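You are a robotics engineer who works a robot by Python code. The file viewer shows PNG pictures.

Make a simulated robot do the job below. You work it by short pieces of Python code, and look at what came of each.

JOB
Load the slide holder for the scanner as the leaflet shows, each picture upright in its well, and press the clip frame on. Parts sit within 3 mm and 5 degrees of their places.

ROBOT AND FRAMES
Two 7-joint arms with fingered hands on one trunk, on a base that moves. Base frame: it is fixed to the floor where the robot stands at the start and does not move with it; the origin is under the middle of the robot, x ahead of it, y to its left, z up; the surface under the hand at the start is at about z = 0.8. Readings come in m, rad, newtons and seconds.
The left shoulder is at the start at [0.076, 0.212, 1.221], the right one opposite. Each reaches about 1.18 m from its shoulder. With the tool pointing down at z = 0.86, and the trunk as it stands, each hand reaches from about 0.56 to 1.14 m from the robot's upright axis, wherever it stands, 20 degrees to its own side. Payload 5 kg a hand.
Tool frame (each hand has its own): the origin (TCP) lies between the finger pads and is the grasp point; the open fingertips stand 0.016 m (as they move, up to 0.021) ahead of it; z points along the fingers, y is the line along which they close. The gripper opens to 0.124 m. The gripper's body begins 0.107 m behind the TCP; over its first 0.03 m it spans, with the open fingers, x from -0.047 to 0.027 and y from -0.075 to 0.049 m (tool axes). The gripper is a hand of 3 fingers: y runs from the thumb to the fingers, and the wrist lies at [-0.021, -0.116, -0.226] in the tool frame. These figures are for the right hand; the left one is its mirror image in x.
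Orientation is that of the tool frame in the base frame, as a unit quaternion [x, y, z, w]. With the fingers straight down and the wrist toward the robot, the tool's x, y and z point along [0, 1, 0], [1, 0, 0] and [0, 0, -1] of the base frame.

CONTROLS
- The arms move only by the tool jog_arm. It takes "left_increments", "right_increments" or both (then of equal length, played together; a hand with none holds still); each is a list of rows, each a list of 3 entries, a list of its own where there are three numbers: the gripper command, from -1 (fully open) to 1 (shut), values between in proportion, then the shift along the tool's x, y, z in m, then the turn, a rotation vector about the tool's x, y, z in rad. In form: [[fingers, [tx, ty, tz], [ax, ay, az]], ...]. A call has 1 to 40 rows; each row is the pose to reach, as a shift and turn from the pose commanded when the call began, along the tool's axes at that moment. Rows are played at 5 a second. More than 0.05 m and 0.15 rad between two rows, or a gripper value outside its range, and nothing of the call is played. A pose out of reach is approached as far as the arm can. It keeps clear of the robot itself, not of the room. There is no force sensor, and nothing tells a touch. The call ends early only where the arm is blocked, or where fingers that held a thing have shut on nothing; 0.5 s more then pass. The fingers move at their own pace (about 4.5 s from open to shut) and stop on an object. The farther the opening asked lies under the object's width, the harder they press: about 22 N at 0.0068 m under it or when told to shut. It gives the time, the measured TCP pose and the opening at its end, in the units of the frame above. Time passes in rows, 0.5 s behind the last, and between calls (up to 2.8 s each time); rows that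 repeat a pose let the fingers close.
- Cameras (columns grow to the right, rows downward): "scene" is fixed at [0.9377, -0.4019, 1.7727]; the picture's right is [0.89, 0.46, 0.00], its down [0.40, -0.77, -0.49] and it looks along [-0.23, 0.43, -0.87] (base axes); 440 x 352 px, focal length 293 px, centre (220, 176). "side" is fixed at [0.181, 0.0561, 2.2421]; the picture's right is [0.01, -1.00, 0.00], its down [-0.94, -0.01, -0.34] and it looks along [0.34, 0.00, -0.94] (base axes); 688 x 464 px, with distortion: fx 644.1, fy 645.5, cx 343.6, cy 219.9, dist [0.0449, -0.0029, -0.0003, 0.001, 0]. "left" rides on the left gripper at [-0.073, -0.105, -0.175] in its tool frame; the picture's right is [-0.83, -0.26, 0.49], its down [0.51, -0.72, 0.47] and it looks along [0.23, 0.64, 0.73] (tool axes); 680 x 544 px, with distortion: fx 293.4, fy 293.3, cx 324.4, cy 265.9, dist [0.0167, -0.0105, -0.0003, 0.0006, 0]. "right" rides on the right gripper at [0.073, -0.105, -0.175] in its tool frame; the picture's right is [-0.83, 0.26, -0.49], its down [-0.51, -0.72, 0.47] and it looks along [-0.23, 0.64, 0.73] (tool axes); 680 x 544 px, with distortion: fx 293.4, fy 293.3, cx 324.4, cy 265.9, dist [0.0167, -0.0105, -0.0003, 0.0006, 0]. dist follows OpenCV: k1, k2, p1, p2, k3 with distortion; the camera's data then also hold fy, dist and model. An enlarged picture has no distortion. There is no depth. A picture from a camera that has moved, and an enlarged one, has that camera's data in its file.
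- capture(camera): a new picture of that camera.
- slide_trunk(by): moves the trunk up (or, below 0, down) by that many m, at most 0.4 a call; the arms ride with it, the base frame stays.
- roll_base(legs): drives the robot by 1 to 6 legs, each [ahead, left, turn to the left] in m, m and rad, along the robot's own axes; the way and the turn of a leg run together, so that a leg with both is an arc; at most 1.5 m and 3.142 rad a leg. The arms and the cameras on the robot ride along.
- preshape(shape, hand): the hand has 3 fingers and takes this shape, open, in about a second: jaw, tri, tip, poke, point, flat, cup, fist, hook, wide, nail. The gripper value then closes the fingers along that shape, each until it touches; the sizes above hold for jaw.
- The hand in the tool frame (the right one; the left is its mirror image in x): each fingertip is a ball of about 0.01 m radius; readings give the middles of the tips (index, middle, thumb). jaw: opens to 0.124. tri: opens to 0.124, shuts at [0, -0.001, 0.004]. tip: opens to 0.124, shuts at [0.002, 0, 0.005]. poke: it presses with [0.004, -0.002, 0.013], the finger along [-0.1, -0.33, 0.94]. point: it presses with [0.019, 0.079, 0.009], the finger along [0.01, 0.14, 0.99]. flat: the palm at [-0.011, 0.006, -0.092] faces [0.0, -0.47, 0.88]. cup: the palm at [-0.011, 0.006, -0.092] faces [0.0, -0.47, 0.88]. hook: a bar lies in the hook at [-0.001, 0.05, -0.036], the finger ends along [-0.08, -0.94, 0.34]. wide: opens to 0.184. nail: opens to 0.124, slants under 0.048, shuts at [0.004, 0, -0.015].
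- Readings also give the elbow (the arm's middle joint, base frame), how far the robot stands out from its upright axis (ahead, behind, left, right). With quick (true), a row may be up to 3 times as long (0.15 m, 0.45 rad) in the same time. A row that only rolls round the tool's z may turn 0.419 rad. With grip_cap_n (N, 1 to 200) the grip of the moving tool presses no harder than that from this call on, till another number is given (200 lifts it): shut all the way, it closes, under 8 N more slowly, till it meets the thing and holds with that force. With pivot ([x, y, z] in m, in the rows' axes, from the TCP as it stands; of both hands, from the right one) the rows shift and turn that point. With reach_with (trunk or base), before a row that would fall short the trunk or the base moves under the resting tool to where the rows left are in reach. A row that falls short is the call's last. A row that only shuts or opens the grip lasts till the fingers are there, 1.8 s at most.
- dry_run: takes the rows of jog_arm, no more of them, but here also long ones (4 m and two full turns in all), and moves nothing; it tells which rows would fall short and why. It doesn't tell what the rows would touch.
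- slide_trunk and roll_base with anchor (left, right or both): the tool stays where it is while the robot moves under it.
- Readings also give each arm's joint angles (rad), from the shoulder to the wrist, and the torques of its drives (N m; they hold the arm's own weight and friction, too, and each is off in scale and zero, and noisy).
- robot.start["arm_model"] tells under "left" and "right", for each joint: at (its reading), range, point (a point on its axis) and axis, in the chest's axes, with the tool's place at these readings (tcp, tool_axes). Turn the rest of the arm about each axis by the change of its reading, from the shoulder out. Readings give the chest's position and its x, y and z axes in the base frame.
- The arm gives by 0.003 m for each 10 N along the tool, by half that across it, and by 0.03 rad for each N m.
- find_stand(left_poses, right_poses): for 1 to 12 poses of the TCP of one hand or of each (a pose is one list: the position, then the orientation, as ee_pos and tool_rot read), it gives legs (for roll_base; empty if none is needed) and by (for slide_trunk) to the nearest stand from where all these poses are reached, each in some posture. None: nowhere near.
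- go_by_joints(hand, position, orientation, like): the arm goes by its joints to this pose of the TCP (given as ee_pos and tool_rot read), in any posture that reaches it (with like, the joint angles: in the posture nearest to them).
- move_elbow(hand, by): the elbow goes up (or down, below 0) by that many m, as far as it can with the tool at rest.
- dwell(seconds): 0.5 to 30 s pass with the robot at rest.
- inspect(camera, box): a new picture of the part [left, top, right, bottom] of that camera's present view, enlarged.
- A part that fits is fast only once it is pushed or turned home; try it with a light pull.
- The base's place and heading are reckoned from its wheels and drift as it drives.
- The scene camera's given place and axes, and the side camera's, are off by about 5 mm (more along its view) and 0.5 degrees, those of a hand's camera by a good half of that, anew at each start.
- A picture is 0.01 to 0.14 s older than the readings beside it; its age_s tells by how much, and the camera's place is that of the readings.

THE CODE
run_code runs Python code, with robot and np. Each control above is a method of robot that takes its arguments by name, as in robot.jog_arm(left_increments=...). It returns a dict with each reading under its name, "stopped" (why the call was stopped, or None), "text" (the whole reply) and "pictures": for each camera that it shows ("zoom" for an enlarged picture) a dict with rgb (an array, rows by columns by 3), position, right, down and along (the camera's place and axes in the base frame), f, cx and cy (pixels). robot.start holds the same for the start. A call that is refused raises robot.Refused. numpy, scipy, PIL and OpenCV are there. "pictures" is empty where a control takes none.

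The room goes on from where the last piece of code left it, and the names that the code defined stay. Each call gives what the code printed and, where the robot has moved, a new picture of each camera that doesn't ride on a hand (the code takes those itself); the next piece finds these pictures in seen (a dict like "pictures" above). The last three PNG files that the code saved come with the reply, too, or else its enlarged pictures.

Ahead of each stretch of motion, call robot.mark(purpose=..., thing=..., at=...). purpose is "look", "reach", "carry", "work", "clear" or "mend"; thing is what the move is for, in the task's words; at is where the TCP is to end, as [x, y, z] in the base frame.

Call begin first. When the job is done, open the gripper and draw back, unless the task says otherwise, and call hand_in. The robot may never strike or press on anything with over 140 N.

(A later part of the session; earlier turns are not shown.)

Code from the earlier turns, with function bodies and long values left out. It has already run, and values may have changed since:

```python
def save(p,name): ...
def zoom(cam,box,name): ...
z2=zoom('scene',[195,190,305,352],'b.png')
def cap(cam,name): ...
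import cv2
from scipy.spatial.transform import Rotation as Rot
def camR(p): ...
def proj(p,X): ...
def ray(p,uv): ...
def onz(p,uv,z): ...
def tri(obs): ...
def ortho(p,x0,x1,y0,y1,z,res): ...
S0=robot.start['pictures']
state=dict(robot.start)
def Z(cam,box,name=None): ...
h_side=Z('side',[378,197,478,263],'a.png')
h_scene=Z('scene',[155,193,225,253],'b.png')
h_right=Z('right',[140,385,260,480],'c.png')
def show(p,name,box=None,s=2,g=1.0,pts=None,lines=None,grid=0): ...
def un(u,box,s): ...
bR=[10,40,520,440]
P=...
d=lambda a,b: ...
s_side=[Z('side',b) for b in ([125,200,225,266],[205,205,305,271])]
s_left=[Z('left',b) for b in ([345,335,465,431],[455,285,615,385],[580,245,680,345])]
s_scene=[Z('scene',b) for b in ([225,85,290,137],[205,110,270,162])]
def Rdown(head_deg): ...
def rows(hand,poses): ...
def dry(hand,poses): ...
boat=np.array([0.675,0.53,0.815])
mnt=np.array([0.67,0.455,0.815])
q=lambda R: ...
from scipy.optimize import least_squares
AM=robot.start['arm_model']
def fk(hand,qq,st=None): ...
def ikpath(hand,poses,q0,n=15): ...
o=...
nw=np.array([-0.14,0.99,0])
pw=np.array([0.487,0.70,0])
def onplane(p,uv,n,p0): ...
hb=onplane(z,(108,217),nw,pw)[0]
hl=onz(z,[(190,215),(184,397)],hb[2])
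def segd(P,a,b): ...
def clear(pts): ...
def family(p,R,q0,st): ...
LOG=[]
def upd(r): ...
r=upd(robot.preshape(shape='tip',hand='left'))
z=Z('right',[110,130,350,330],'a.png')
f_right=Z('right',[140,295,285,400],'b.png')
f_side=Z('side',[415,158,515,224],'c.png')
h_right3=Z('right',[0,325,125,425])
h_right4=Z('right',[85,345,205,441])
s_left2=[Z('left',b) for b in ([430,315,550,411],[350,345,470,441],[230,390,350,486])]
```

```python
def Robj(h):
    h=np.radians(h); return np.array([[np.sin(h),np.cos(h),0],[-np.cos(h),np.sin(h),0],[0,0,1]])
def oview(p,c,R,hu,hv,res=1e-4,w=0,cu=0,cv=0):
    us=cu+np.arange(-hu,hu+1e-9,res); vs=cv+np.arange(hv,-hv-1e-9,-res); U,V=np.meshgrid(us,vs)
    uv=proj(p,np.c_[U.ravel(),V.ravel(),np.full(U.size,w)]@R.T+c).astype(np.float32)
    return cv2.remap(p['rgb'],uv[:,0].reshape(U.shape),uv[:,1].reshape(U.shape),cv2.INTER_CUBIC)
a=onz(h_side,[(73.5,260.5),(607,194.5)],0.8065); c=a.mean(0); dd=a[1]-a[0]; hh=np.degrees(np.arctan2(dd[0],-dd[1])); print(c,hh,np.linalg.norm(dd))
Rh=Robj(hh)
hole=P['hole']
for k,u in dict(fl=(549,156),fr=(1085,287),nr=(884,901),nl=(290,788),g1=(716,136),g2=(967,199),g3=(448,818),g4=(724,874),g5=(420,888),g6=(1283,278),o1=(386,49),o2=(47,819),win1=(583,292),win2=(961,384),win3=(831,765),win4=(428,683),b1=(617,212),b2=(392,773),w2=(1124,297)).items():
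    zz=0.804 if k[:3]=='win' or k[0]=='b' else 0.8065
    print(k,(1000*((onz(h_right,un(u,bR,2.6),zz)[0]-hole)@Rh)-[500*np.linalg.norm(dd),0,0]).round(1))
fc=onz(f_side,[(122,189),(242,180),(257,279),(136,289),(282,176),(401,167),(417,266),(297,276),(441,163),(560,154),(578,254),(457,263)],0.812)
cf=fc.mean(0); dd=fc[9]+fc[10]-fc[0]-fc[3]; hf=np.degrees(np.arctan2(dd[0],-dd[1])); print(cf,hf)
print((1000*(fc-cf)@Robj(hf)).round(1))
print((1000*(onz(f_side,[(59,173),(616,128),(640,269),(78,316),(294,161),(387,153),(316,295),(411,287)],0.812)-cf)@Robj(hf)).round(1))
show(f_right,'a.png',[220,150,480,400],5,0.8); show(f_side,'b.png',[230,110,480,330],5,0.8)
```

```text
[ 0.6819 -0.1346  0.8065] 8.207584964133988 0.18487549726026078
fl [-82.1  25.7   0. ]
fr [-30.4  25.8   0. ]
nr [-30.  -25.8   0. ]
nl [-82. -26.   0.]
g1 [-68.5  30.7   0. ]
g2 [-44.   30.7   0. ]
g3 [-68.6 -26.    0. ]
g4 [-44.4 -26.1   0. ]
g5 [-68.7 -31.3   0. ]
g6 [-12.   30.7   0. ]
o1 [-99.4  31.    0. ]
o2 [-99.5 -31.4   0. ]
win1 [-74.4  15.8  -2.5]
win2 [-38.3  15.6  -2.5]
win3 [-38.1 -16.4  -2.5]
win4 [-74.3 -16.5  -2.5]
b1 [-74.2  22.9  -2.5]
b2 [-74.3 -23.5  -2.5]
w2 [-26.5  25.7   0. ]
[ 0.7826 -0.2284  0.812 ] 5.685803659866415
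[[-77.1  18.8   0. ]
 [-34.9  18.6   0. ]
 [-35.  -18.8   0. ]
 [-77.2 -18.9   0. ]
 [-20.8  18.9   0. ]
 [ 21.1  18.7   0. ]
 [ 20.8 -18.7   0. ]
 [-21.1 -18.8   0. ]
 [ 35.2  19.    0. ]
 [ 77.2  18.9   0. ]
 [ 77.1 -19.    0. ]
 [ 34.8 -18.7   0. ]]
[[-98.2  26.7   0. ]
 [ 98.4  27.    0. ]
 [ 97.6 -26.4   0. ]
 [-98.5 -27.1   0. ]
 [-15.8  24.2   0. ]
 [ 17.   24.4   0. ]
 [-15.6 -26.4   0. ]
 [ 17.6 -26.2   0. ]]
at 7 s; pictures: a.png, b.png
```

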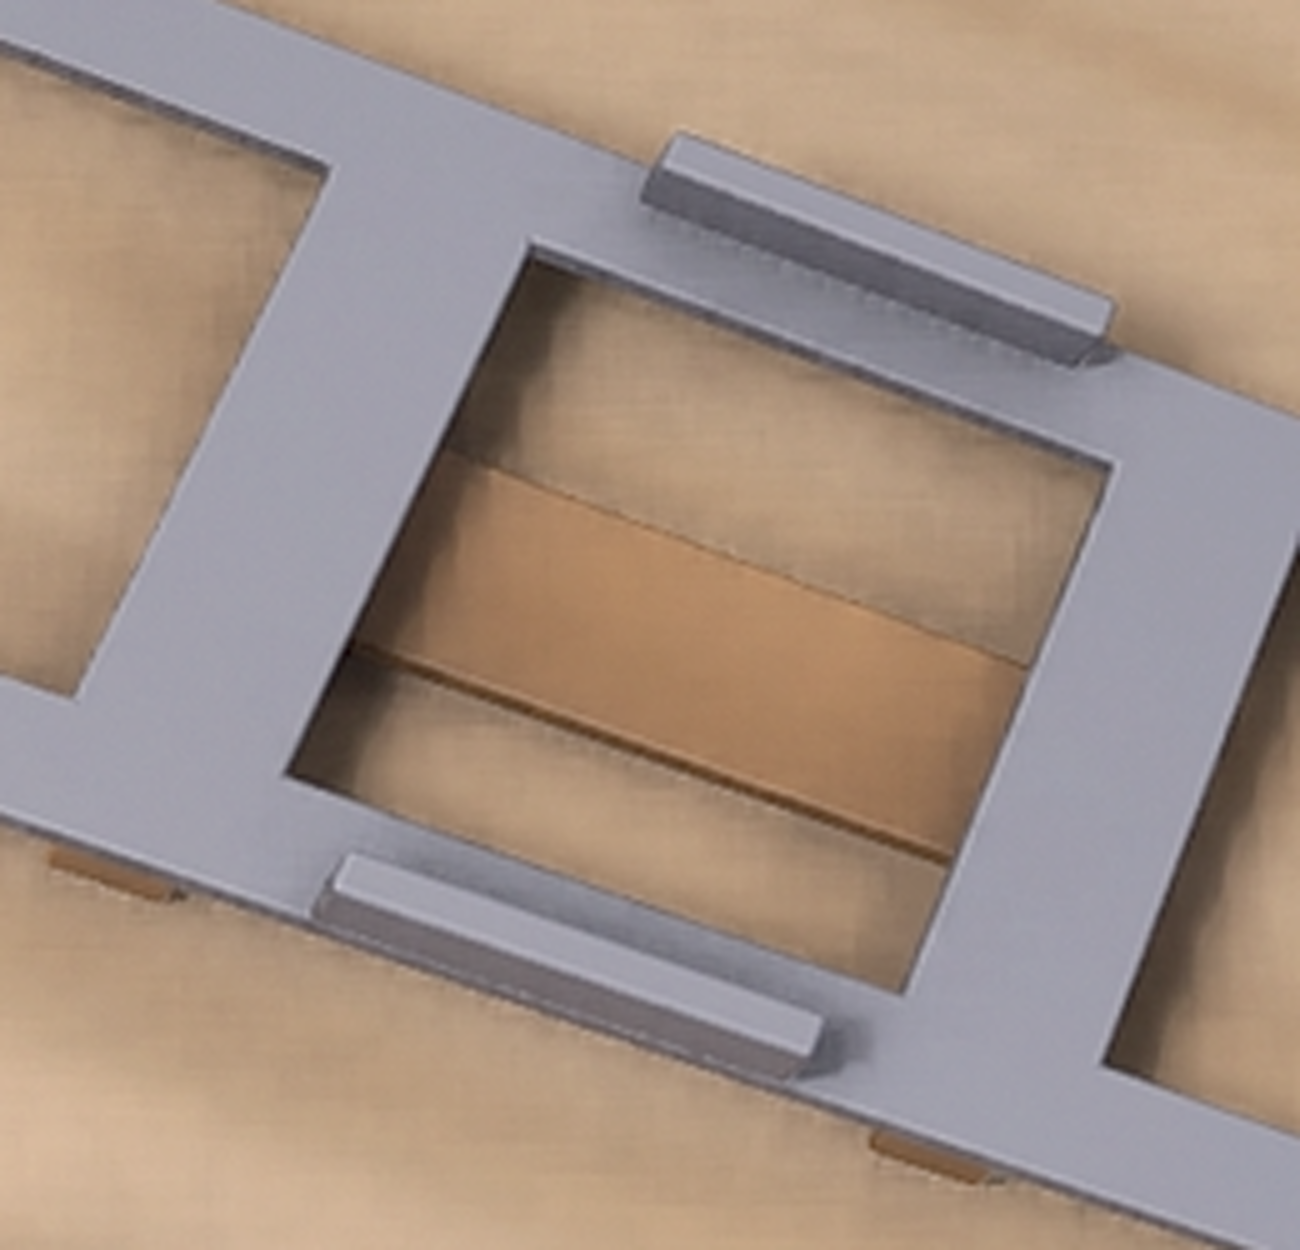

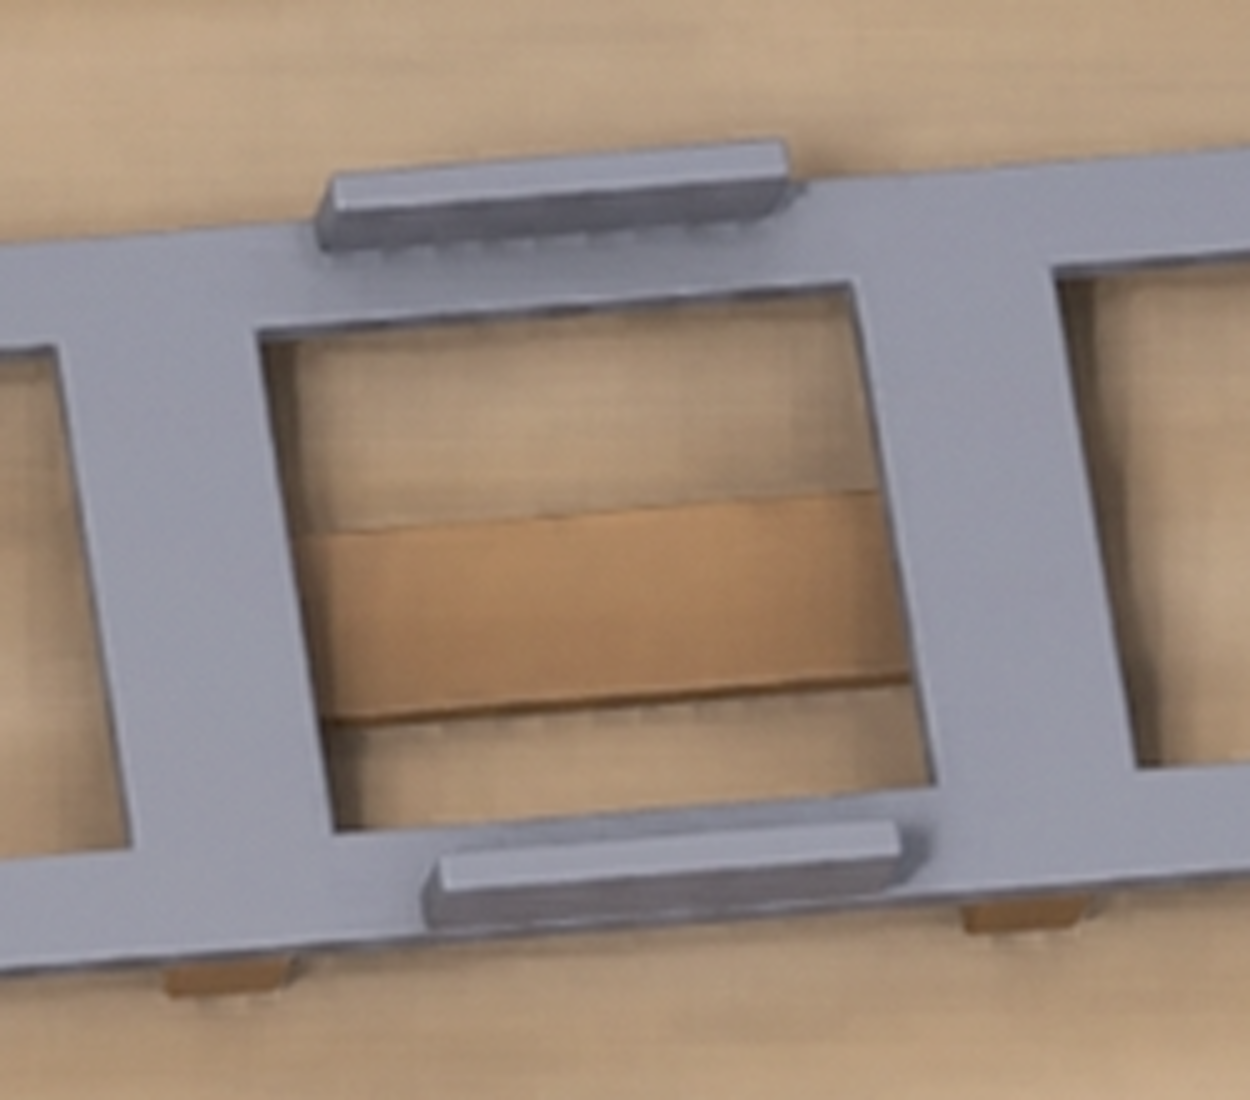

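```python
from scipy.ndimage import map_coordinates, gaussian_filter1d
SH=dict(s=25.,pu=17.5,pv=12.,st=3., hp=56.,hwu=18.,hwv=16.,hb=23.,hl=99.,hw=31.,hd=2.5,hh=6.5,hg=12.,hbt=4., fu=21.,fv=19.,fl=98.,fw=27.,ft=2.,fp=56.,tu=16.,tv=27.,tv2=24.,th=8.)
# edge: (A,B,n,wtop,wbot) ; n None = drawn edge; wbot None = only if back-facing
def E_slide(S):
    s,a,b=S['s'],S['pu'],S['pv']; k=20
    return [((-a+1,-b),(a-1,-b),None,0,0),((-a+1,b),(a-1,b),None,0,0),((-a,-b+.7),(-a,-b+5),None,0,0),((a,-b+.7),(a,-b+5),None,0,0),((-a,b-.7),(-a,b-5),None,0,0),((a,b-.7),(a,b-5),None,0,0),
            ((-k,s),(k,s),(0,1),0,None),((-k,-s),(k,-s),(0,-1),0,None),((s,-k),(s,k),(1,0),0,None),((-s,-k),(-s,k),(-1,0),0,None)]
def E_holder(S):
    E=[]; d=-S['hd']; H=-S['hh']; B=d-S['hbt']
    for i in(-1,0,1):
        c=i*S['hp']; a,b=S['hwu'],S['hwv']
        for s in(-1,1):
            E+=[((c-14,s*b),(c+14,s*b),(0,-s),d,B),((c+s*a,-12),(c+s*a,12),(-s,0),d,H),((c-8,s*S['hb']),(c+8,s*S['hb']),(0,s),d,B)]
    for i in(-1,0,1):
        c=i*S['hp']
        for s in(-1,1):
            for t in(-1,1): E+=[((c+t*S['hg'],s*27.2),(c+t*S['hg'],s*29.8),(-t,0),0,d)]
    for s in(-1,1):
        E+=[((s*S['hl'],-27),(s*S['hl'],27),(s,0),0,H)]
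        for u0,u1 in((-97,-87),(-82,-75),(-36,-20),(20,36),(75,82),(87,97)): E+=[((u0,s*S['hw']),(u1,s*S['hw']),(0,s),0,H)]
    return E
def E_frame(S):
    E=[]
    for i in(-1,0,1):
        c=i*S['fp']
        for s in(-1,1): E+=[((c-18,s*S['fv']),(c+18,s*S['fv']),(0,-s),0,0),((c+s*S['fu'],-16),(c+s*S['fu'],16),(-s,0),0,0)]
    for s in(-1,1):
        E+=[((s*S['fl'],-22),(s*S['fl'],22),(s,0),0,0),((-92,s*S['fw']),(-35,s*S['fw']),(0,s),0,0),((35,s*S['fw']),(92,s*S['fw']),(0,s),0,0)]
    return E
def Efun(name): return E_holder if name.startswith('holder') else E_frame if name.startswith('frame') else E_slide
def E3(name,S):
    E=Efun(name)(S)
    return np.array([[[[*A,wt],[*B,wt]],[[*A,wb or 0],[*B,wb or 0]]] for A,B,n,wt,wb in E])*1e-3
def segs(p,name,c,R,step=4e-3,skip=()):
    E=Efun(name)(SH); X=E3(name,SH); cl=(p['position']-c)@R; out=[]
    for i,(A,B,n,wt,wb) in enumerate(E):
        if i in skip: continue
        k=0
        if n is not None and np.dot(n,(cl-X[i,0].mean(0))[:2])>0:
            if wb is None: continue
            k=1
        a,b=X[i,k]; m=max(1,int(round(np.linalg.norm(b-a)/step)))
        for j in range(m): out.append((i,k,a+(b-a)*j/m,a+(b-a)*(j+1)/m,n))
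    return out
def samp(im,uv):
    return np.stack([map_coordinates(im[...,k],[uv[...,1],uv[...,0]],order=1,mode='nearest') for k in range(3)],-1)
def fim(p):
    if 'fim' not in p: p['fim']=cv2.GaussianBlur(p['rgb'].astype(np.float32),(0,0),0.7)
    return p['fim']
def detect(p,name,c,R,win,thr=4,skip=()):
    im=fim(p); Hh,Ww=im.shape[:2]; out=[]
    ts=np.arange(-win-2,win+2.01,0.25)
    for i,k,a,b,n in segs(p,name,c,R,skip=skip):
        ua,ub=proj(p,np.array([a,b])@R.T+c); m=(ua+ub)/2
        if min(m[0],m[1],Ww-1-m[0],Hh-1-m[1])<win+3: continue
        t=(ub-ua)/np.linalg.norm(ub-ua); nn=np.array([-t[1],t[0]])
        if n is not None and (proj(p,((a+b)/2+np.r_[n,0]*1e-3)@R.T+c)[0]-m)@nn<0: nn=-nn
        uv=ua+np.linspace(0,1,9)[:,None,None]*(ub-ua)+ts[None,:,None]*nn
        g3=gaussian_filter1d(samp(im,uv).mean(0),2,axis=0,order=1)*4
        if name.startswith('holder'): g=g3[:,0]*1.5
        elif name.startswith('frame'): g=-g3[:,2]*1.7
        elif n is not None: g=-g3[:,2]-g3[:,1]*.7
        else: g=np.linalg.norm(g3,axis=1)
        j=8+np.argmax(g[8:-8])
        if g[j]<thr or g[j-1]>g[j] or g[j+1]>g[j]: continue
        off=ts[j]+0.25*0.5*(g[j-1]-g[j+1])/(g[j-1]-2*g[j]+g[j+1]-1e-9)
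        out.append((i,k,*(m+off*nn),g[j]))
    return np.array(out).reshape(-1,5)
def eres(p,X,c,R,D):
    AB=X[D[:,0].astype(int),D[:,1].astype(int)]
    a=proj(p,AB[:,0]@R.T+c); b=proj(p,AB[:,1]@R.T+c); t=b-a; t/=np.linalg.norm(t,axis=1)[:,None]
    d=D[:,2:4]-a; return d[:,0]*t[:,1]-d[:,1]*t[:,0]
def coarse(p,name,c,R,rng=0.008,rots=(0,),skip=()):
    im=cv2.GaussianBlur(p['rgb'].astype(np.float32),(0,0),1.5)
    gx=cv2.Sobel(im,-1,1,0)/8; gy=cv2.Sobel(im,-1,0,1)/8; best=(-1,)
    g=np.arange(-rng,rng+1e-9,0.0004); DX,DY=np.meshgrid(g,g); dl=np.c_[DX.ravel(),DY.ravel(),0*DX.ravel()]
    for ro in rots:
        R2=Rot.from_euler('z',ro,degrees=True).as_matrix()@R; sc=np.zeros(len(dl))
        for i,k,a,b,n in segs(p,name,c,R2,6e-3,skip):
            ua,ub=proj(p,np.array([a,b])@R2.T+c); t=(ub-ua)/np.linalg.norm(ub-ua)
            uv=np.round(proj(p,(a+b)/2@R2.T+c+dl)).astype(int); ok=(uv[:,0]>=0)&(uv[:,1]>=0)&(uv[:,0]<im.shape[1])&(uv[:,1]<im.shape[0]); uv[~ok]=0
            sc+=ok*np.sqrt(np.linalg.norm(-t[1]*gx[uv[:,1],uv[:,0]]+t[0]*gy[uv[:,1],uv[:,0]],axis=1))
        j=np.argmax(sc)
        if sc[j]>best[0]: best=(sc[j],c+dl[j],R2)
    return best[1:]
def track(p,name,c,R,rng=0.008,rots=(0,),tilt=0.01,skip=(),wins=(5,3,2,2)):
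    if rng: c,R=coarse(p,name,c,R,rng,rots,skip)
    X=E3(name,SH); c0,R0=c,R; x=np.zeros(6)
    for win in wins:
        D=detect(p,name,c,R,win,skip=skip)
        if len(D)<6: return None
        f=lambda x:np.r_[eres(p,X,c0+x[:3],Rot.from_rotvec(x[3:]).as_matrix()@R0,D),x[:3]/0.02*.4,x[3:5]/tilt*.4]
        x=least_squares(f,x,loss='soft_l1',f_scale=0.4,x_scale=[1e-3]*3+[1e-2]*3).x
        c,R=c0+x[:3],Rot.from_rotvec(x[3:]).as_matrix()@R0
    e=eres(p,X,c,R,D)
    return c,R,D[np.abs(e)<1.6],e
def head(R): return np.degrees(np.arctan2(R[1,1],R[0,1]))
def draw(p,items,name,s=2,g=0.7,box=None):
    L=[];PT=[]
    for nm,c,R,D in items:
        L+=[proj(p,np.array([a,b])@R.T+c) for i,k,a,b,n in segs(p,nm,c,R)]
        if D is not None: PT+=list(D[:,2:4])
    show(p,name,box,s,g,PT,L)
OBJ={'holder':(c.copy(),Rh),'frame':(cf,Robj(hf))}
for nm,p,uv in [('boat',s_side[0],[(165,266),(182,166),(108,163),(93,263)]),('mnt',s_side[0],[(329,177),(307,277),(378,285),(399,185)]),('house',s_side[0],[(524,280),(628,292),(641,226),(538,213)]),('tree',s_side[1],[(316,211),(213,197),(199,265),(303,279)]),('lh',s_side[1],[(450,205),(440,305),(512,309),(521,208)])]:
    X=onz(p,uv,0.811); u=X[1]-X[0]+X[2]-X[3]; OBJ[nm]=(X.mean(0),Robj(np.degrees(np.arctan2(u[0],-u[1])))); print(nm,X.mean(0),head(OBJ[nm][1]),np.linalg.norm(u)/2,np.linalg.norm(X[2]-X[1]))
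it=[]
for nm in('boat','mnt','house'):
    cc,RR,D,e=track(s_side[0],nm,*OBJ[nm],rng=0.002); print(nm,cc,head(RR),len(D),e.std()); it.append((nm,cc,RR,D))
draw(s_side[0],it,'a.png')
cc,RR,D,e=track(h_right3,'holder',*OBJ['holder']); print(cc,head(RR),len(D),e.std()); draw(h_right3,[('holder',cc,RR,D)],'b.png')
cc,RR,D,e=track(f_right,'frame',*OBJ['frame']); print(cc,head(RR),len(D),e.std()); draw(f_right,[('frame',cc,RR,D)],'c.png')
```

```text
boat [0.6685 0.5281 0.811 ] 88.15465809551148 0.035917056495978164 0.025340279168930627
mnt [0.6636 0.4541 0.811 ] -95.7638618770844 0.03601862011106255 0.024374412325137627
house [0.6568 0.3757 0.811 ] -6.404108029112593 0.03559591114638165 0.023678066922787143
tree [0.6509 0.2988 0.811 ] 172.74651811474433 0.035742519026416314 0.024550889911351525
lh [0.6453 0.2228 0.811 ] -92.26760558075468 0.03584676307623981 0.02438999884761698
boat [0.6702 0.5307 0.8065] 87.56578642400397 27 0.5929305765508823
mnt [0.6653 0.4573 0.806 ] -96.28620209312413 25 0.4077518945336549
house [0.655  0.3737 0.825 ] -6.24699464574773 13 0.5720288221108895
[ 0.6867 -0.1357  0.8093] 8.098259477060372 95 0.35704719129282514
[ 0.7885 -0.2298  0.8114] 5.428674755045436 180 0.4457762444381775
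at 7 s; pictures: a.png, b.png, c.png
```

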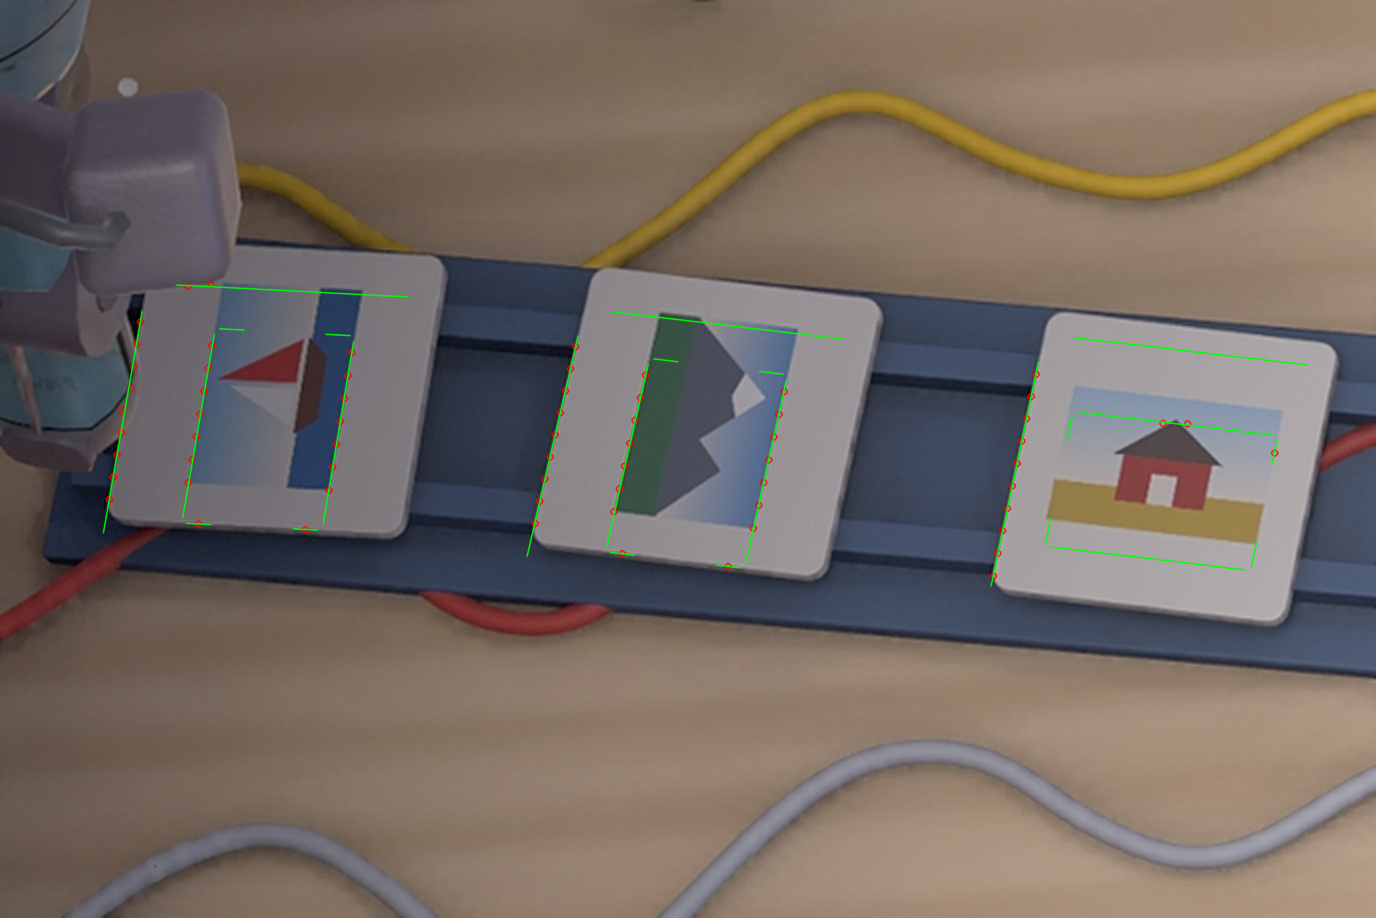

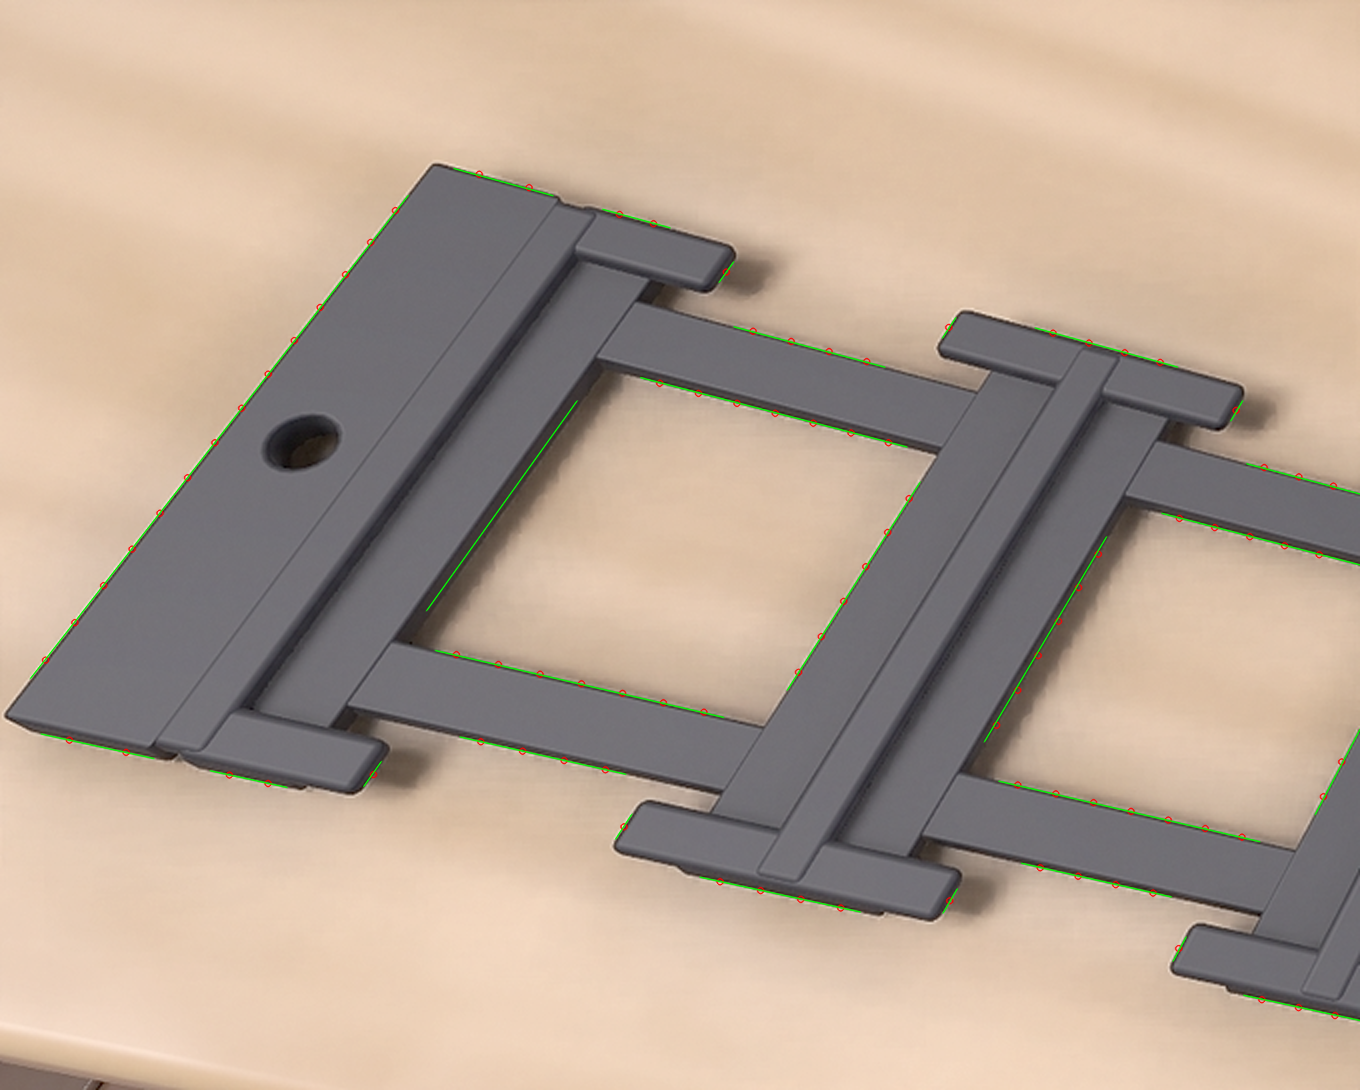

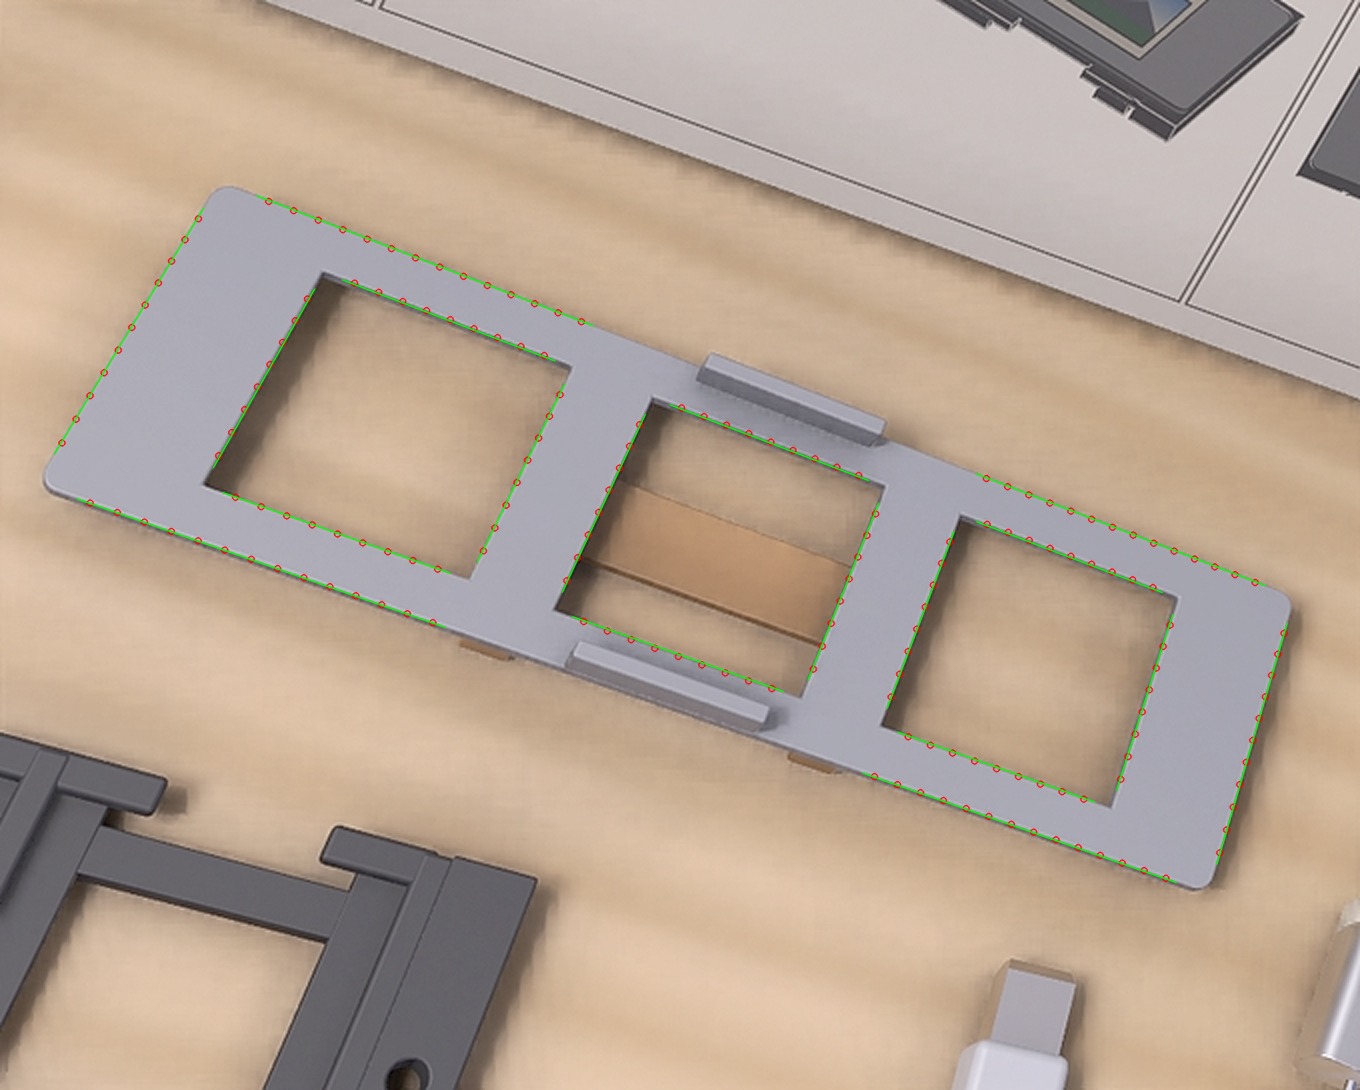

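```python
SH['pu']=18.
for nm,p in [('boat',s_side[0]),('mnt',s_side[0]),('house',s_side[0]),('tree',s_side[1]),('lh',s_side[1])]:
    cc,RR,D,e=track(p,nm,OBJ[nm][0]+[0.007,0,0],OBJ[nm][1],rng=0.004); OBJ[nm]=(onz(p,proj(p,cc),0.811)[0],Robj(head(RR))); print(nm,cc,head(RR),len(D),e.std())
CAM={k:np.zeros(6) for k in('side','scene','left','right')}; STOP={}
def sid(p): return (p['cam'],)+tuple(p['tp']) if 'tp' in p else None
def cor(p,cam=None,stop=None):
    x=CAM[p['cam']] if cam is None else cam
    U,_,Vt=np.linalg.svd(camR(p)); R=U@Vt
    pos=p['position']+R@x[:3]; R=R@Rot.from_rotvec(x[3:]).as_matrix()
    if stop is not None:
        Rs=Rot.from_rotvec(stop[3:]).as_matrix(); pos=p['tp']+stop[:3]+Rs@(pos-p['tp']); R=Rs@R
    o=dict(p); o.update(position=pos,right=R[:,0],down=R[:,1],along=R[:,2]); return o
OBS=[]
def add(p,nm,rng=0.008,rots=(0,),skip=(),img=None):
    fim(p); pc=cor(p); t=track(pc,nm,*OBJ[nm],rng=rng,rots=rots,skip=skip)
    if t is None: print('  fail',p['cam'],nm); return
    cc,RR,D,e=t; print('  ',p['cam'],nm,(1000*(cc-OBJ[nm][0])).round(1),'%.2f'%head(RR),len(D),'%.2f'%e.std())
    OBS.append((p,nm,D))
    if img: draw(pc,[(nm,cc,RR,D)],img)
for p,l in [(s_side[0],'boat mnt house'),(s_side[1],'tree lh'),(s_scene[0],'boat mnt house'),(s_scene[1],'tree lh'),(s_left[0],'boat mnt'),(s_left[1],'house tree'),(s_left[2],'lh'),(s_left2[0],'lh'),(s_left2[1],'tree'),(s_left2[2],'boat'),(h_side,'holder'),(h_scene,'holder'),(h_right,'holder'),(h_right3,'holder'),(h_right4,'holder'),(f_side,'frame'),(f_right,'frame')]:
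    for nm in l.split(): add(p,nm,0.012)
z2['cam']='scene'; add(z2,'frame')
from scipy.sparse import lil_matrix
def BA(shape=(),verbose=True,fixed=()):
    cams=list(CAM); objs=sorted({o[1] for o in OBS}); stops=sorted({sid(o[0]) for o in OBS}-{None})
    ix={}; x0=[]; sc=[]
    def al(k,v,s): ix[k]=slice(len(x0),len(x0)+len(v)); x0.extend(v); sc.extend(s)
    for k in cams: al(k,CAM[k],[1e-3]*6)
    for k in objs: al(k,[*OBJ[k][0],head(OBJ[k][1])],[1e-3]*3+[.3])
    for k in stops: al(k,STOP.get(k,np.zeros(6)),[1e-3]*6)
    for k in shape: al('S'+k,[SH[k]],[1])
    x0=np.array(x0); sc=np.array(sc); blocks=[]; cache={}
    def Xs(nm,x):
        key=(Efun(nm),)+tuple(x[ix['S'+k]][0] for k in shape)
        if key not in cache: cache[key]=E3(nm,{**SH,**{k:x[ix['S'+k]][0] for k in shape}})
        return cache[key]
    for p,nm,D in OBS:
        cnt=np.bincount(D[:,0].astype(int))[D[:,0].astype(int)]; ppm=p['f']/np.linalg.norm(OBJ[nm][0]-p['position'])/1000
        sg=np.hypot(0.25,0.04*ppm)
        def f(x,p=p,nm=nm,D=D,cnt=cnt,sg=sg):
            o=x[ix[nm]]; e=eres(cor(p,x[ix[p['cam']]],x[ix[sid(p)]] if sid(p) else None),Xs(nm,x),o[:3],Robj(o[3]),D)/sg
            return np.sign(e)*np.sqrt(2*(np.sqrt(1+e*e)-1))/np.sqrt(cnt)*1.2
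        blocks.append((f,[p['cam'],nm]+([sid(p)] if sid(p) else [])+['S'+k for k in shape if k[0] in {E_slide:'sp',E_holder:'h',E_frame:'f'}[Efun(nm)]]))
    for k in cams:
        s=np.array([.004,.004,.007]+[.006]*3) if k in('side','scene') else np.array([.0022,.0022,.0035]+[.004]*3)
        blocks.append((lambda x,k=k,s=s:x[ix[k]]/s,[k]))
    for k in stops:
        early=k in EARLY; s=np.array([.002,.002,.0005,.001,.001,.003]) if early else np.array([.0003]*3+[.001]*3)
        blocks.append((lambda x,k=k,s=s:x[ix[k]]/s,[k]))
    for k in shape: blocks.append((lambda x,k=k:(x[ix['S'+k]]-SH0[k])/1.0,['S'+k]))
    sl=[k for k in('boat','mnt','house','tree','lh') if k in objs]
    blocks.append((lambda x:np.diff([x[ix[k]][2] for k in sl])/1e-4,sl))
    x=x0.copy()
    for it in range(8):
        H=np.zeros((len(x),len(x))); g=np.zeros(len(x)); cost=0
        for f,ks in blocks:
            r=f(x); cost+=r@r; idx=np.concatenate([np.arange(len(x))[ix[k]] for k in ks]); J=np.zeros((len(r),len(idx)))
            for j,i in enumerate(idx):
                y=x.copy(); y[i]+=sc[i]*1e-3; J[:,j]=(f(y)-r)/1e-3
            H[np.ix_(idx,idx)]+=J.T@J; g[idx]+=J.T@r
        dx=-np.linalg.solve(H+1e-6*np.eye(len(x)),g); x+=dx*sc*(0.55 if it<4 else 0.8)
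    sd=np.sqrt(np.diag(np.linalg.inv(H)))
    for k in cams: CAM[k]=x[ix[k]]
    for k in objs: OBJ[k]=(x[ix[k]][:3],Robj(x[ix[k]][3]))
    for k in stops: STOP[k]=x[ix[k]]
    for k in shape: SH[k]=x[ix['S'+k]][0]
    print('cost',round(cost,1),'step',np.abs(dx).max().round(3))
    if verbose:
        for k in cams: print(k,(1000*CAM[k]).round(1),'+-',sd[ix[k]].round(1))
        for k in objs: print(k,x[ix[k]],'+-',sd[ix[k]][:3].round(1))
        for k in stops[:0 if verbose==2 else None]: print(k[0],np.array(k[1:]),(1000*STOP[k]).round(1))
        print({k:(round(float(SH[k]),2),round(float(sd[ix['S'+k]][0]),2)) for k in shape})
SH0=dict(SH); EARLY={sid(h_right),sid(s_left[0])}
import time; t=time.time()
ALLS=('s','pu','pv','hwu','hwv','hb','hl','hw','hd','hh','hg','hbt','fu','fv','fl','fw','hp','fp')
BA(ALLS); print(time.time()-t)
```

```text
boat [0.6777 0.5302 0.807 ] 87.47422937233962 36 0.4219433212228131
mnt [0.6721 0.4558 0.8085] -96.40299807517745 40 0.1361168966762147
house [0.6649 0.377  0.8091] -6.402105296450527 40 0.13741800616333208
tree [0.6586 0.2996 0.8106] 172.6350558687505 40 0.13122327764180977
lh [0.6527 0.2234 0.8115] -92.38640841105979 40 0.09630428689538847
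   side boat [ 1.4  1.3 -4. ] 87.47 36 0.42
   side mnt [ 0.9  0.7 -2.5] -96.40 40 0.14
   side house [ 0.7  0.4 -1.9] -6.40 40 0.14
   side tree [ 0.2  0.1 -0.4] 172.64 40 0.13
   side lh [-0.1 -0.   0.5] -92.39 40 0.10
   scene boat [-1.8 -1.1 -2.7] 87.66 40 0.12
   scene mnt [-2.1 -0.  -3.8] -96.34 40 0.10
   scene house [-2.1 -0.2 -3.6] -6.21 40 0.10
   scene tree [-2.8  1.5 -5.6] 172.79 37 0.15
   scene lh [-1.7 -1.  -1.9] -92.51 40 0.11
   left boat [5.7 4.9 1.9] 87.41 40 0.09
   left mnt [5.3 4.6 2.4] -96.50 40 0.11
   left house [4.6 4.7 3.9] -6.66 50 0.12
   left tree [4.6 4.7 2.2] 172.41 40 0.08
   left lh [4.4 4.3 1.4] -92.50 39 0.20
   left lh [4.3 3.7 2.9] -92.58 50 0.14
   left tree [4.7 3.6 2.3] 172.45 39 0.08
   left boat [5.8 4.  2.4] 87.34 40 0.13
   side holder [-3.4  1.2  9.1] 8.30 172 0.46
   scene holder [ 1.2 -3.6  5.9] 8.31 168 0.26
   right holder [4.1 1.2 2.9] 8.05 124 0.41
   right holder [ 4.8 -1.1  2.8] 8.10 95 0.36
   right holder [ 4.8 -1.1  3. ] 7.96 111 0.36
   side frame [0.  0.3 0. ] 5.54 180 0.42
   right frame [ 5.8 -1.4 -0.6] 5.43 180 0.45
   scene frame [ 0.7 -2.6 -0.9] 5.77 175 0.41
cost 221.5 step 0.206
side [-3.1  2.1 -1.2  7.3 -0.2  3.8] +- [2.  2.3 3.6 1.4 1.2 1.9]
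scene [ 5.8  5.3 -4.4  1.6  7.3  1.1] +- [2.3 2.1 2.6 1.4 1.8 2.1]
left [-0.4  0.   7.6  4.2 -0.4 -2.3] +- [1.5 1.6 2.  2.  1.5 1.7]
right [-1.2  0.1  5.5  5.  -1.   5.2] +- [1.6 1.5 1.9 1.9 1.5 1.8]
boat [ 0.6895  0.5358  0.8057 87.4643] +- [2.  2.2 2.4]
frame [ 0.7955 -0.2277  0.8027  5.4372] +- [1.8 1.7 2.4]
holder [ 0.6931 -0.1325  0.7995  7.9856] +- [1.7 1.5 2.4]
house [ 0.6768  0.3824  0.8057 -6.5617] +- [1.8 1.8 2.4]
lh [  0.6647   0.2283   0.8056 -92.6073] +- [1.7 1.6 2.4]
mnt [  0.6841   0.4615   0.8057 -96.5547] +- [1.9 2.  2.4]
tree [  0.6706   0.3048   0.8057 172.4344] +- [1.8 1.7 2.4]
left [0.6757 0.32   1.0345] [ 0.1  0.1  0.1  0.3 -0.3  0.1]
left [0.6763 0.4921 1.035 ] [ 0.3  0.4 -0.1 -0.4  0.2  0. ]
right [ 0.7316 -0.099   1.1187] [ 1.1  0.1  0.7 -0.1  0.3  0. ]
right [ 0.7326 -0.2691  1.1194] [ 0.1  0.2 -0.3  0.3 -0.2 -0.1]
{'s': (25.14, 0.08), 'pu': (18.16, 0.06), 'pv': (12.09, 0.04), 'hwu': (18.15, 0.06), 'hwv': (16.16, 0.05), 'hb': (23.29, 0.07), 'hl': (100.28, 0.31), 'hw': (31.35, 0.1), 'hd': (2.59, 0.11), 'hh': (7.79, 0.14), 'hg': (12.14, 0.04), 'hbt': (4.78, 0.18), 'fu': (21.32, 0.07), 'fv': (19.39, 0.07), 'fl': (98.93, 0.31), 'fw': (27.14, 0.09), 'hp': (56.66, 0.17), 'fp': (56.6, 0.18)}
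0.35094499588012695
at 7 s; pictures: none, as the robot has not moved
```

```python
SH.update(SH0)
FREE=('s','hwu','hwv','hb','hl','hw','hd','hh','hg','hbt','fu','fv','fl','fw')
BA(FREE,False); BA(FREE)
def meas(h): return np.array(state[h+'_ee_pos']),Rot.from_quat(state[h+'_tool_rot']).as_matrix()
cmd={h:meas(h) for h in('left','right')}; G={'left':-1.,'right':-1.}
def ease(s): return s*s*(3-2*s)
def bez(P,s):
    P=[np.array(p,float) for p in P]
    while len(P)>1: P=[a+(b-a)*s for a,b in zip(P[:-1],P[1:])]
    return P[0]
def plan(hand,ctrl,R1=None,g1=None,vmax=0.04,wmax=0.13,nmin=2,rspan=(0,1),gspan=(0,1),n=None):
    p0,R0=cmd[hand]; R1=R0 if R1 is None else R1; g0=G[hand]; g1=g0 if g1 is None else g1
    rv=Rot.from_matrix(R0.T@R1).as_rotvec(); sp=lambda s,a:np.clip((s-a[0])/(a[1]-a[0]),0,1)
    for m in ([n] if n else range(nmin,41)):
        ss=np.linspace(0,1,m+1); Pp=np.array([bez([p0]+list(ctrl),ease(s)) for s in ss]); A=ease(sp(ss,rspan))
        if np.linalg.norm(np.diff(Pp,axis=0),axis=1).max()<=vmax and np.diff(A).max()*np.linalg.norm(rv)<=wmax: break
    return [(g0+(g1-g0)*sp(s,gspan),p,R0@Rot.from_rotvec(rv*a).as_matrix()) for s,p,a in list(zip(ss,Pp,A))[1:]]
def report(h):
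    p,R=meas(h); print(h,'t',state['time_s'],'pos',p,'err mm',(1000*(p-cmd[h][0])).round(1),'rot err mrad',(1000*Rot.from_matrix(R@cmd[h][1].T).as_rotvec()).round(1),'w',state[h+'_width'],'tips',state[h+'_fingertips'],'elbow',state[h+'_elbow'],'q',state[h+'_joint angles'],'tq',state[h+'_joint torques'],'chest',state['chest position'])
def go(left=None,right=None,**kw):
    a={h+'_increments':rows(h,ps) for h,ps in(('left',left),('right',right)) if ps}
    r=upd(robot.jog_arm(**a,**kw))
    for h,ps in(('left',left),('right',right)):
        if ps: G[h]=ps[-1][0]; cmd[h]=(np.array(ps[-1][1]),ps[-1][2]); report(h)
    if r.get('stopped'): print(r['text'])
    return r
tgt=np.r_[OBJ['boat'][0][:2],0.855]
ps=plan('left',[tgt+[0,0,0.09],tgt],Rdown(head(OBJ['boat'][1])),0.05)
print(len(ps)); d=dry('left',ps)
if 'every row is in reach' in d['text']:
    robot.mark(purpose='reach',thing='sailboat slide',at=list(map(float,tgt)))
    r=go(left=ps); print(r['text']); cap('left','a.png')
```

```text
cost 236.1 step 0.058
cost 235.6 step 0.001
side [ 0.1  1.2  8.9  7.5 -2.3  4. ] +- [1.8 2.3 1.9 1.4 1.  1.9]
scene [5.  4.1 3.2 3.4 7.3 1.8] +- [2.3 2.  1.7 1.3 1.8 2.1]
left [ 0.2 -1.6  5.5  5.6 -1.  -2.5] +- [1.5 1.5 1.9 2.  1.5 1.7]
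right [-3.5 -0.8  4.   6.2 -0.6  5.8] +- [1.5 1.5 1.9 1.8 1.5 1.8]
boat [ 0.6888  0.5312  0.8116 87.4622] +- [2.  1.4 1.8]
frame [ 0.7935 -0.2244  0.8086  5.4245] +- [1.7 1.5 1.8]
holder [ 0.6922 -0.1303  0.8056  7.9785] +- [1.7 1.4 1.8]
house [ 0.6762  0.3793  0.8116 -6.5678] +- [1.8 1.4 1.8]
lh [  0.6641   0.2266   0.8116 -92.6204] +- [1.7 1.4 1.8]
mnt [  0.6835   0.4576   0.8116 -96.5648] +- [1.9 1.4 1.8]
tree [  0.67     0.3024   0.8116 172.4196] +- [1.7 1.4 1.8]
left [0.6757 0.32   1.0345] [ 0.1  0.1  0.1  0.3 -0.3  0.2]
left [0.6763 0.4921 1.035 ] [ 0.4 -1.2 -0.  -0.3  0.2  0.1]
right [ 0.7316 -0.099   1.1187] [ 1.2 -1.8  0.8 -0.1  0.4  0. ]
right [ 0.7326 -0.2691  1.1194] [ 0.1  0.3 -0.3  0.3 -0.3 -0.2]
{'s': (24.91, 0.02), 'hwu': (17.94, 0.02), 'hwv': (15.99, 0.02), 'hb': (23.02, 0.02), 'hl': (99.13, 0.04), 'hw': (30.99, 0.02), 'hd': (2.55, 0.11), 'hh': (7.78, 0.14), 'hg': (12.0, 0.01), 'hbt': (4.81, 0.18), 'fu': (21.08, 0.02), 'fv': (19.18, 0.03), 'fl': (97.82, 0.05), 'fw': (26.86, 0.03)}
18
every row is in reach
left fingertips at the last pose, as now bent (base frame): [[0.693, 0.601, 0.852], [0.676, 0.527, 0.912], [0.686, 0.458, 0.853]]
left t 12.9 pos [0.6914 0.531  0.8556] err mm [ 2.6 -0.2  0.6] rot err mrad [-2.1 -6.  -1.7] w 0.0584 tips [[-0.0005, 0.0382, 0.0052], [0.0124, -0.0045, -0.0571], [-0.001, -0.0402, 0.0032]] elbow [0.2648, 0.3407, 0.8976] q [0.935, 0.665, 0.136, 1.543, -0.059, -1.854, 1.126] tq [30.58, 23.51, 8.74, 11.16, -1.06, 0.34, 0.24] chest [0.0592, -0.1716, 1.2311]
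time_s: 12.9
left_ee_pos: [0.6914, 0.531, 0.8556]
left_tool_rot: [0.023, 1.0, -0.001, 0.003]
left_width: 0.0584
left_shape: tip
left_fingertips: [[-0.0005, 0.0382, 0.0052], [0.0124, -0.0045, -0.0571], [-0.001, -0.0402, 0.0032]]
left_joint angles: [0.935, 0.665, 0.136, 1.543, -0.059, -1.854, 1.126]
left_joint torques: [30.58, 23.51, 8.74, 11.16, -1.06, 0.34, 0.24]
left_elbow: [0.2648, 0.3407, 0.8976]
right_ee_pos: [0.7327, -0.2692, 1.1194]
right_tool_rot: [0.708, 0.707, 0.0, 0.0]
right_width: 0.1237
right_shape: jaw
right_fingertips: [[0.009, 0.0707, 0.0037], [-0.0156, 0.0726, 0.0048], [-0.0003, -0.0723, 0.0024]]
right_joint angles: [1.566, 0.452, -0.62, 1.988, 0.67, -2.009, 0.808]
right_joint torques: [36.76, 4.68, 13.13, 7.17, -0.98, 0.85, 0.81]
right_elbow: [0.4752, -0.5744, 1.0349]
left joints allow a turn about the tool's z of: [4.189, -0.349]
trunk travel left (down, up): [-0.416, 0.148]
robot x, y, heading: [-0.0024, -0.1693, -0.004]
stands out: [0.828, 0.265, 0.768, 0.493]
chest position: [0.0592, -0.1716, 1.2311]
chest axes: [[0.8783, -0.0002, -0.4781], [0.0003, 1.0, 0.0001], [0.4781, -0.0002, 0.8783]]
at 13 s; pictures: scene, side, a.png
```

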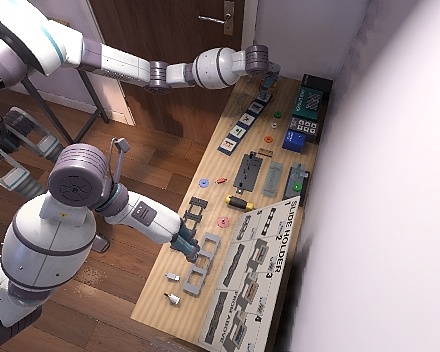

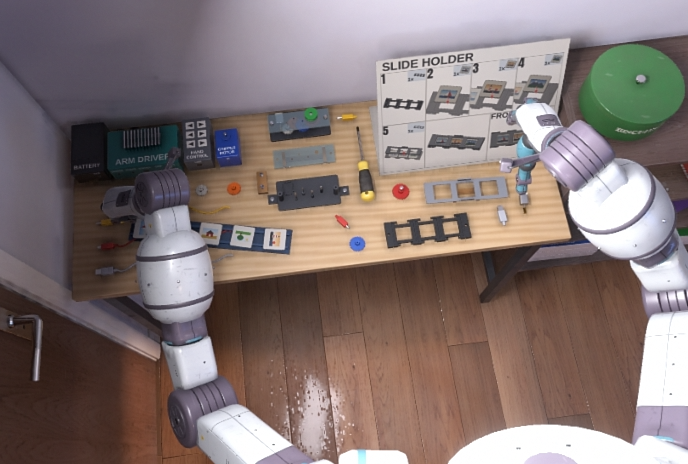

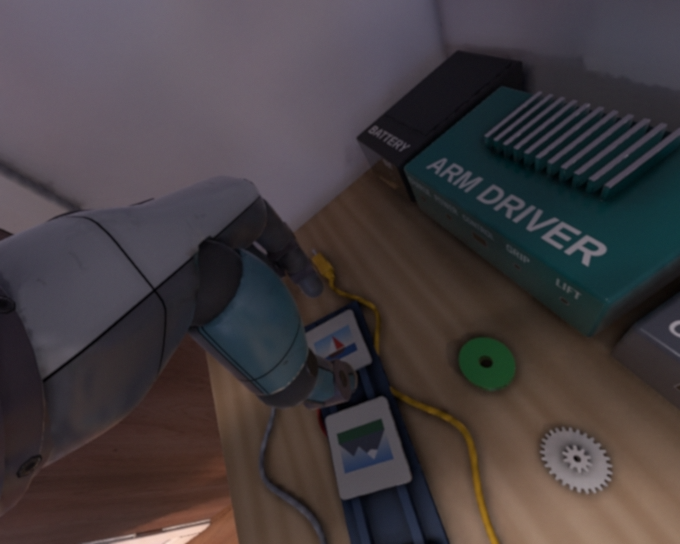

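```python
def camintool(p):
    Rt=Rot.from_quat(p['tq']).as_matrix(); return Rt.T@(p['position']-p['tp']),Rt.T@camR(p)
v1=Z('left',[270,260,410,410],'a.png'); v2=Z('left',[305,390,445,502],'b.png')
for p in (s_left[0],s_left2[0],v1,v2,h_right,h_right3): a,b=camintool(p); print(a,Rot.from_matrix(b).as_rotvec(),p['position'])
v3=Z('scene',[235,65,300,117]); show(v3,'c.png',s=3,g=0.6); show(v1,'a.png',s=2,g=0.55)
```

```text
[-0.0738 -0.1065 -0.1761] [-0.5529 -0.8568 -2.5161] [0.57   0.4181 1.2111]
[-0.0724 -0.1057 -0.1765] [-0.5534 -0.8555 -2.5162] [0.5702 0.2474 1.211 ]
[-0.0715 -0.1049 -0.1775] [-0.5575 -0.8511 -2.5154] [0.7569 0.4233 1.0337]
[-0.0715 -0.1049 -0.1775] [-0.5575 -0.8511 -2.5154] [0.7569 0.4233 1.0337]
[ 0.0736 -0.1043 -0.1761] [-0.5557  0.8517  2.5146] [ 0.6274 -0.0253  1.2948]
[ 0.0723 -0.1046 -0.1763] [-0.5547  0.8516  2.5149] [ 0.6281 -0.1967  1.2957]
at 13 s; pictures: b.png, c.png, a.png
```

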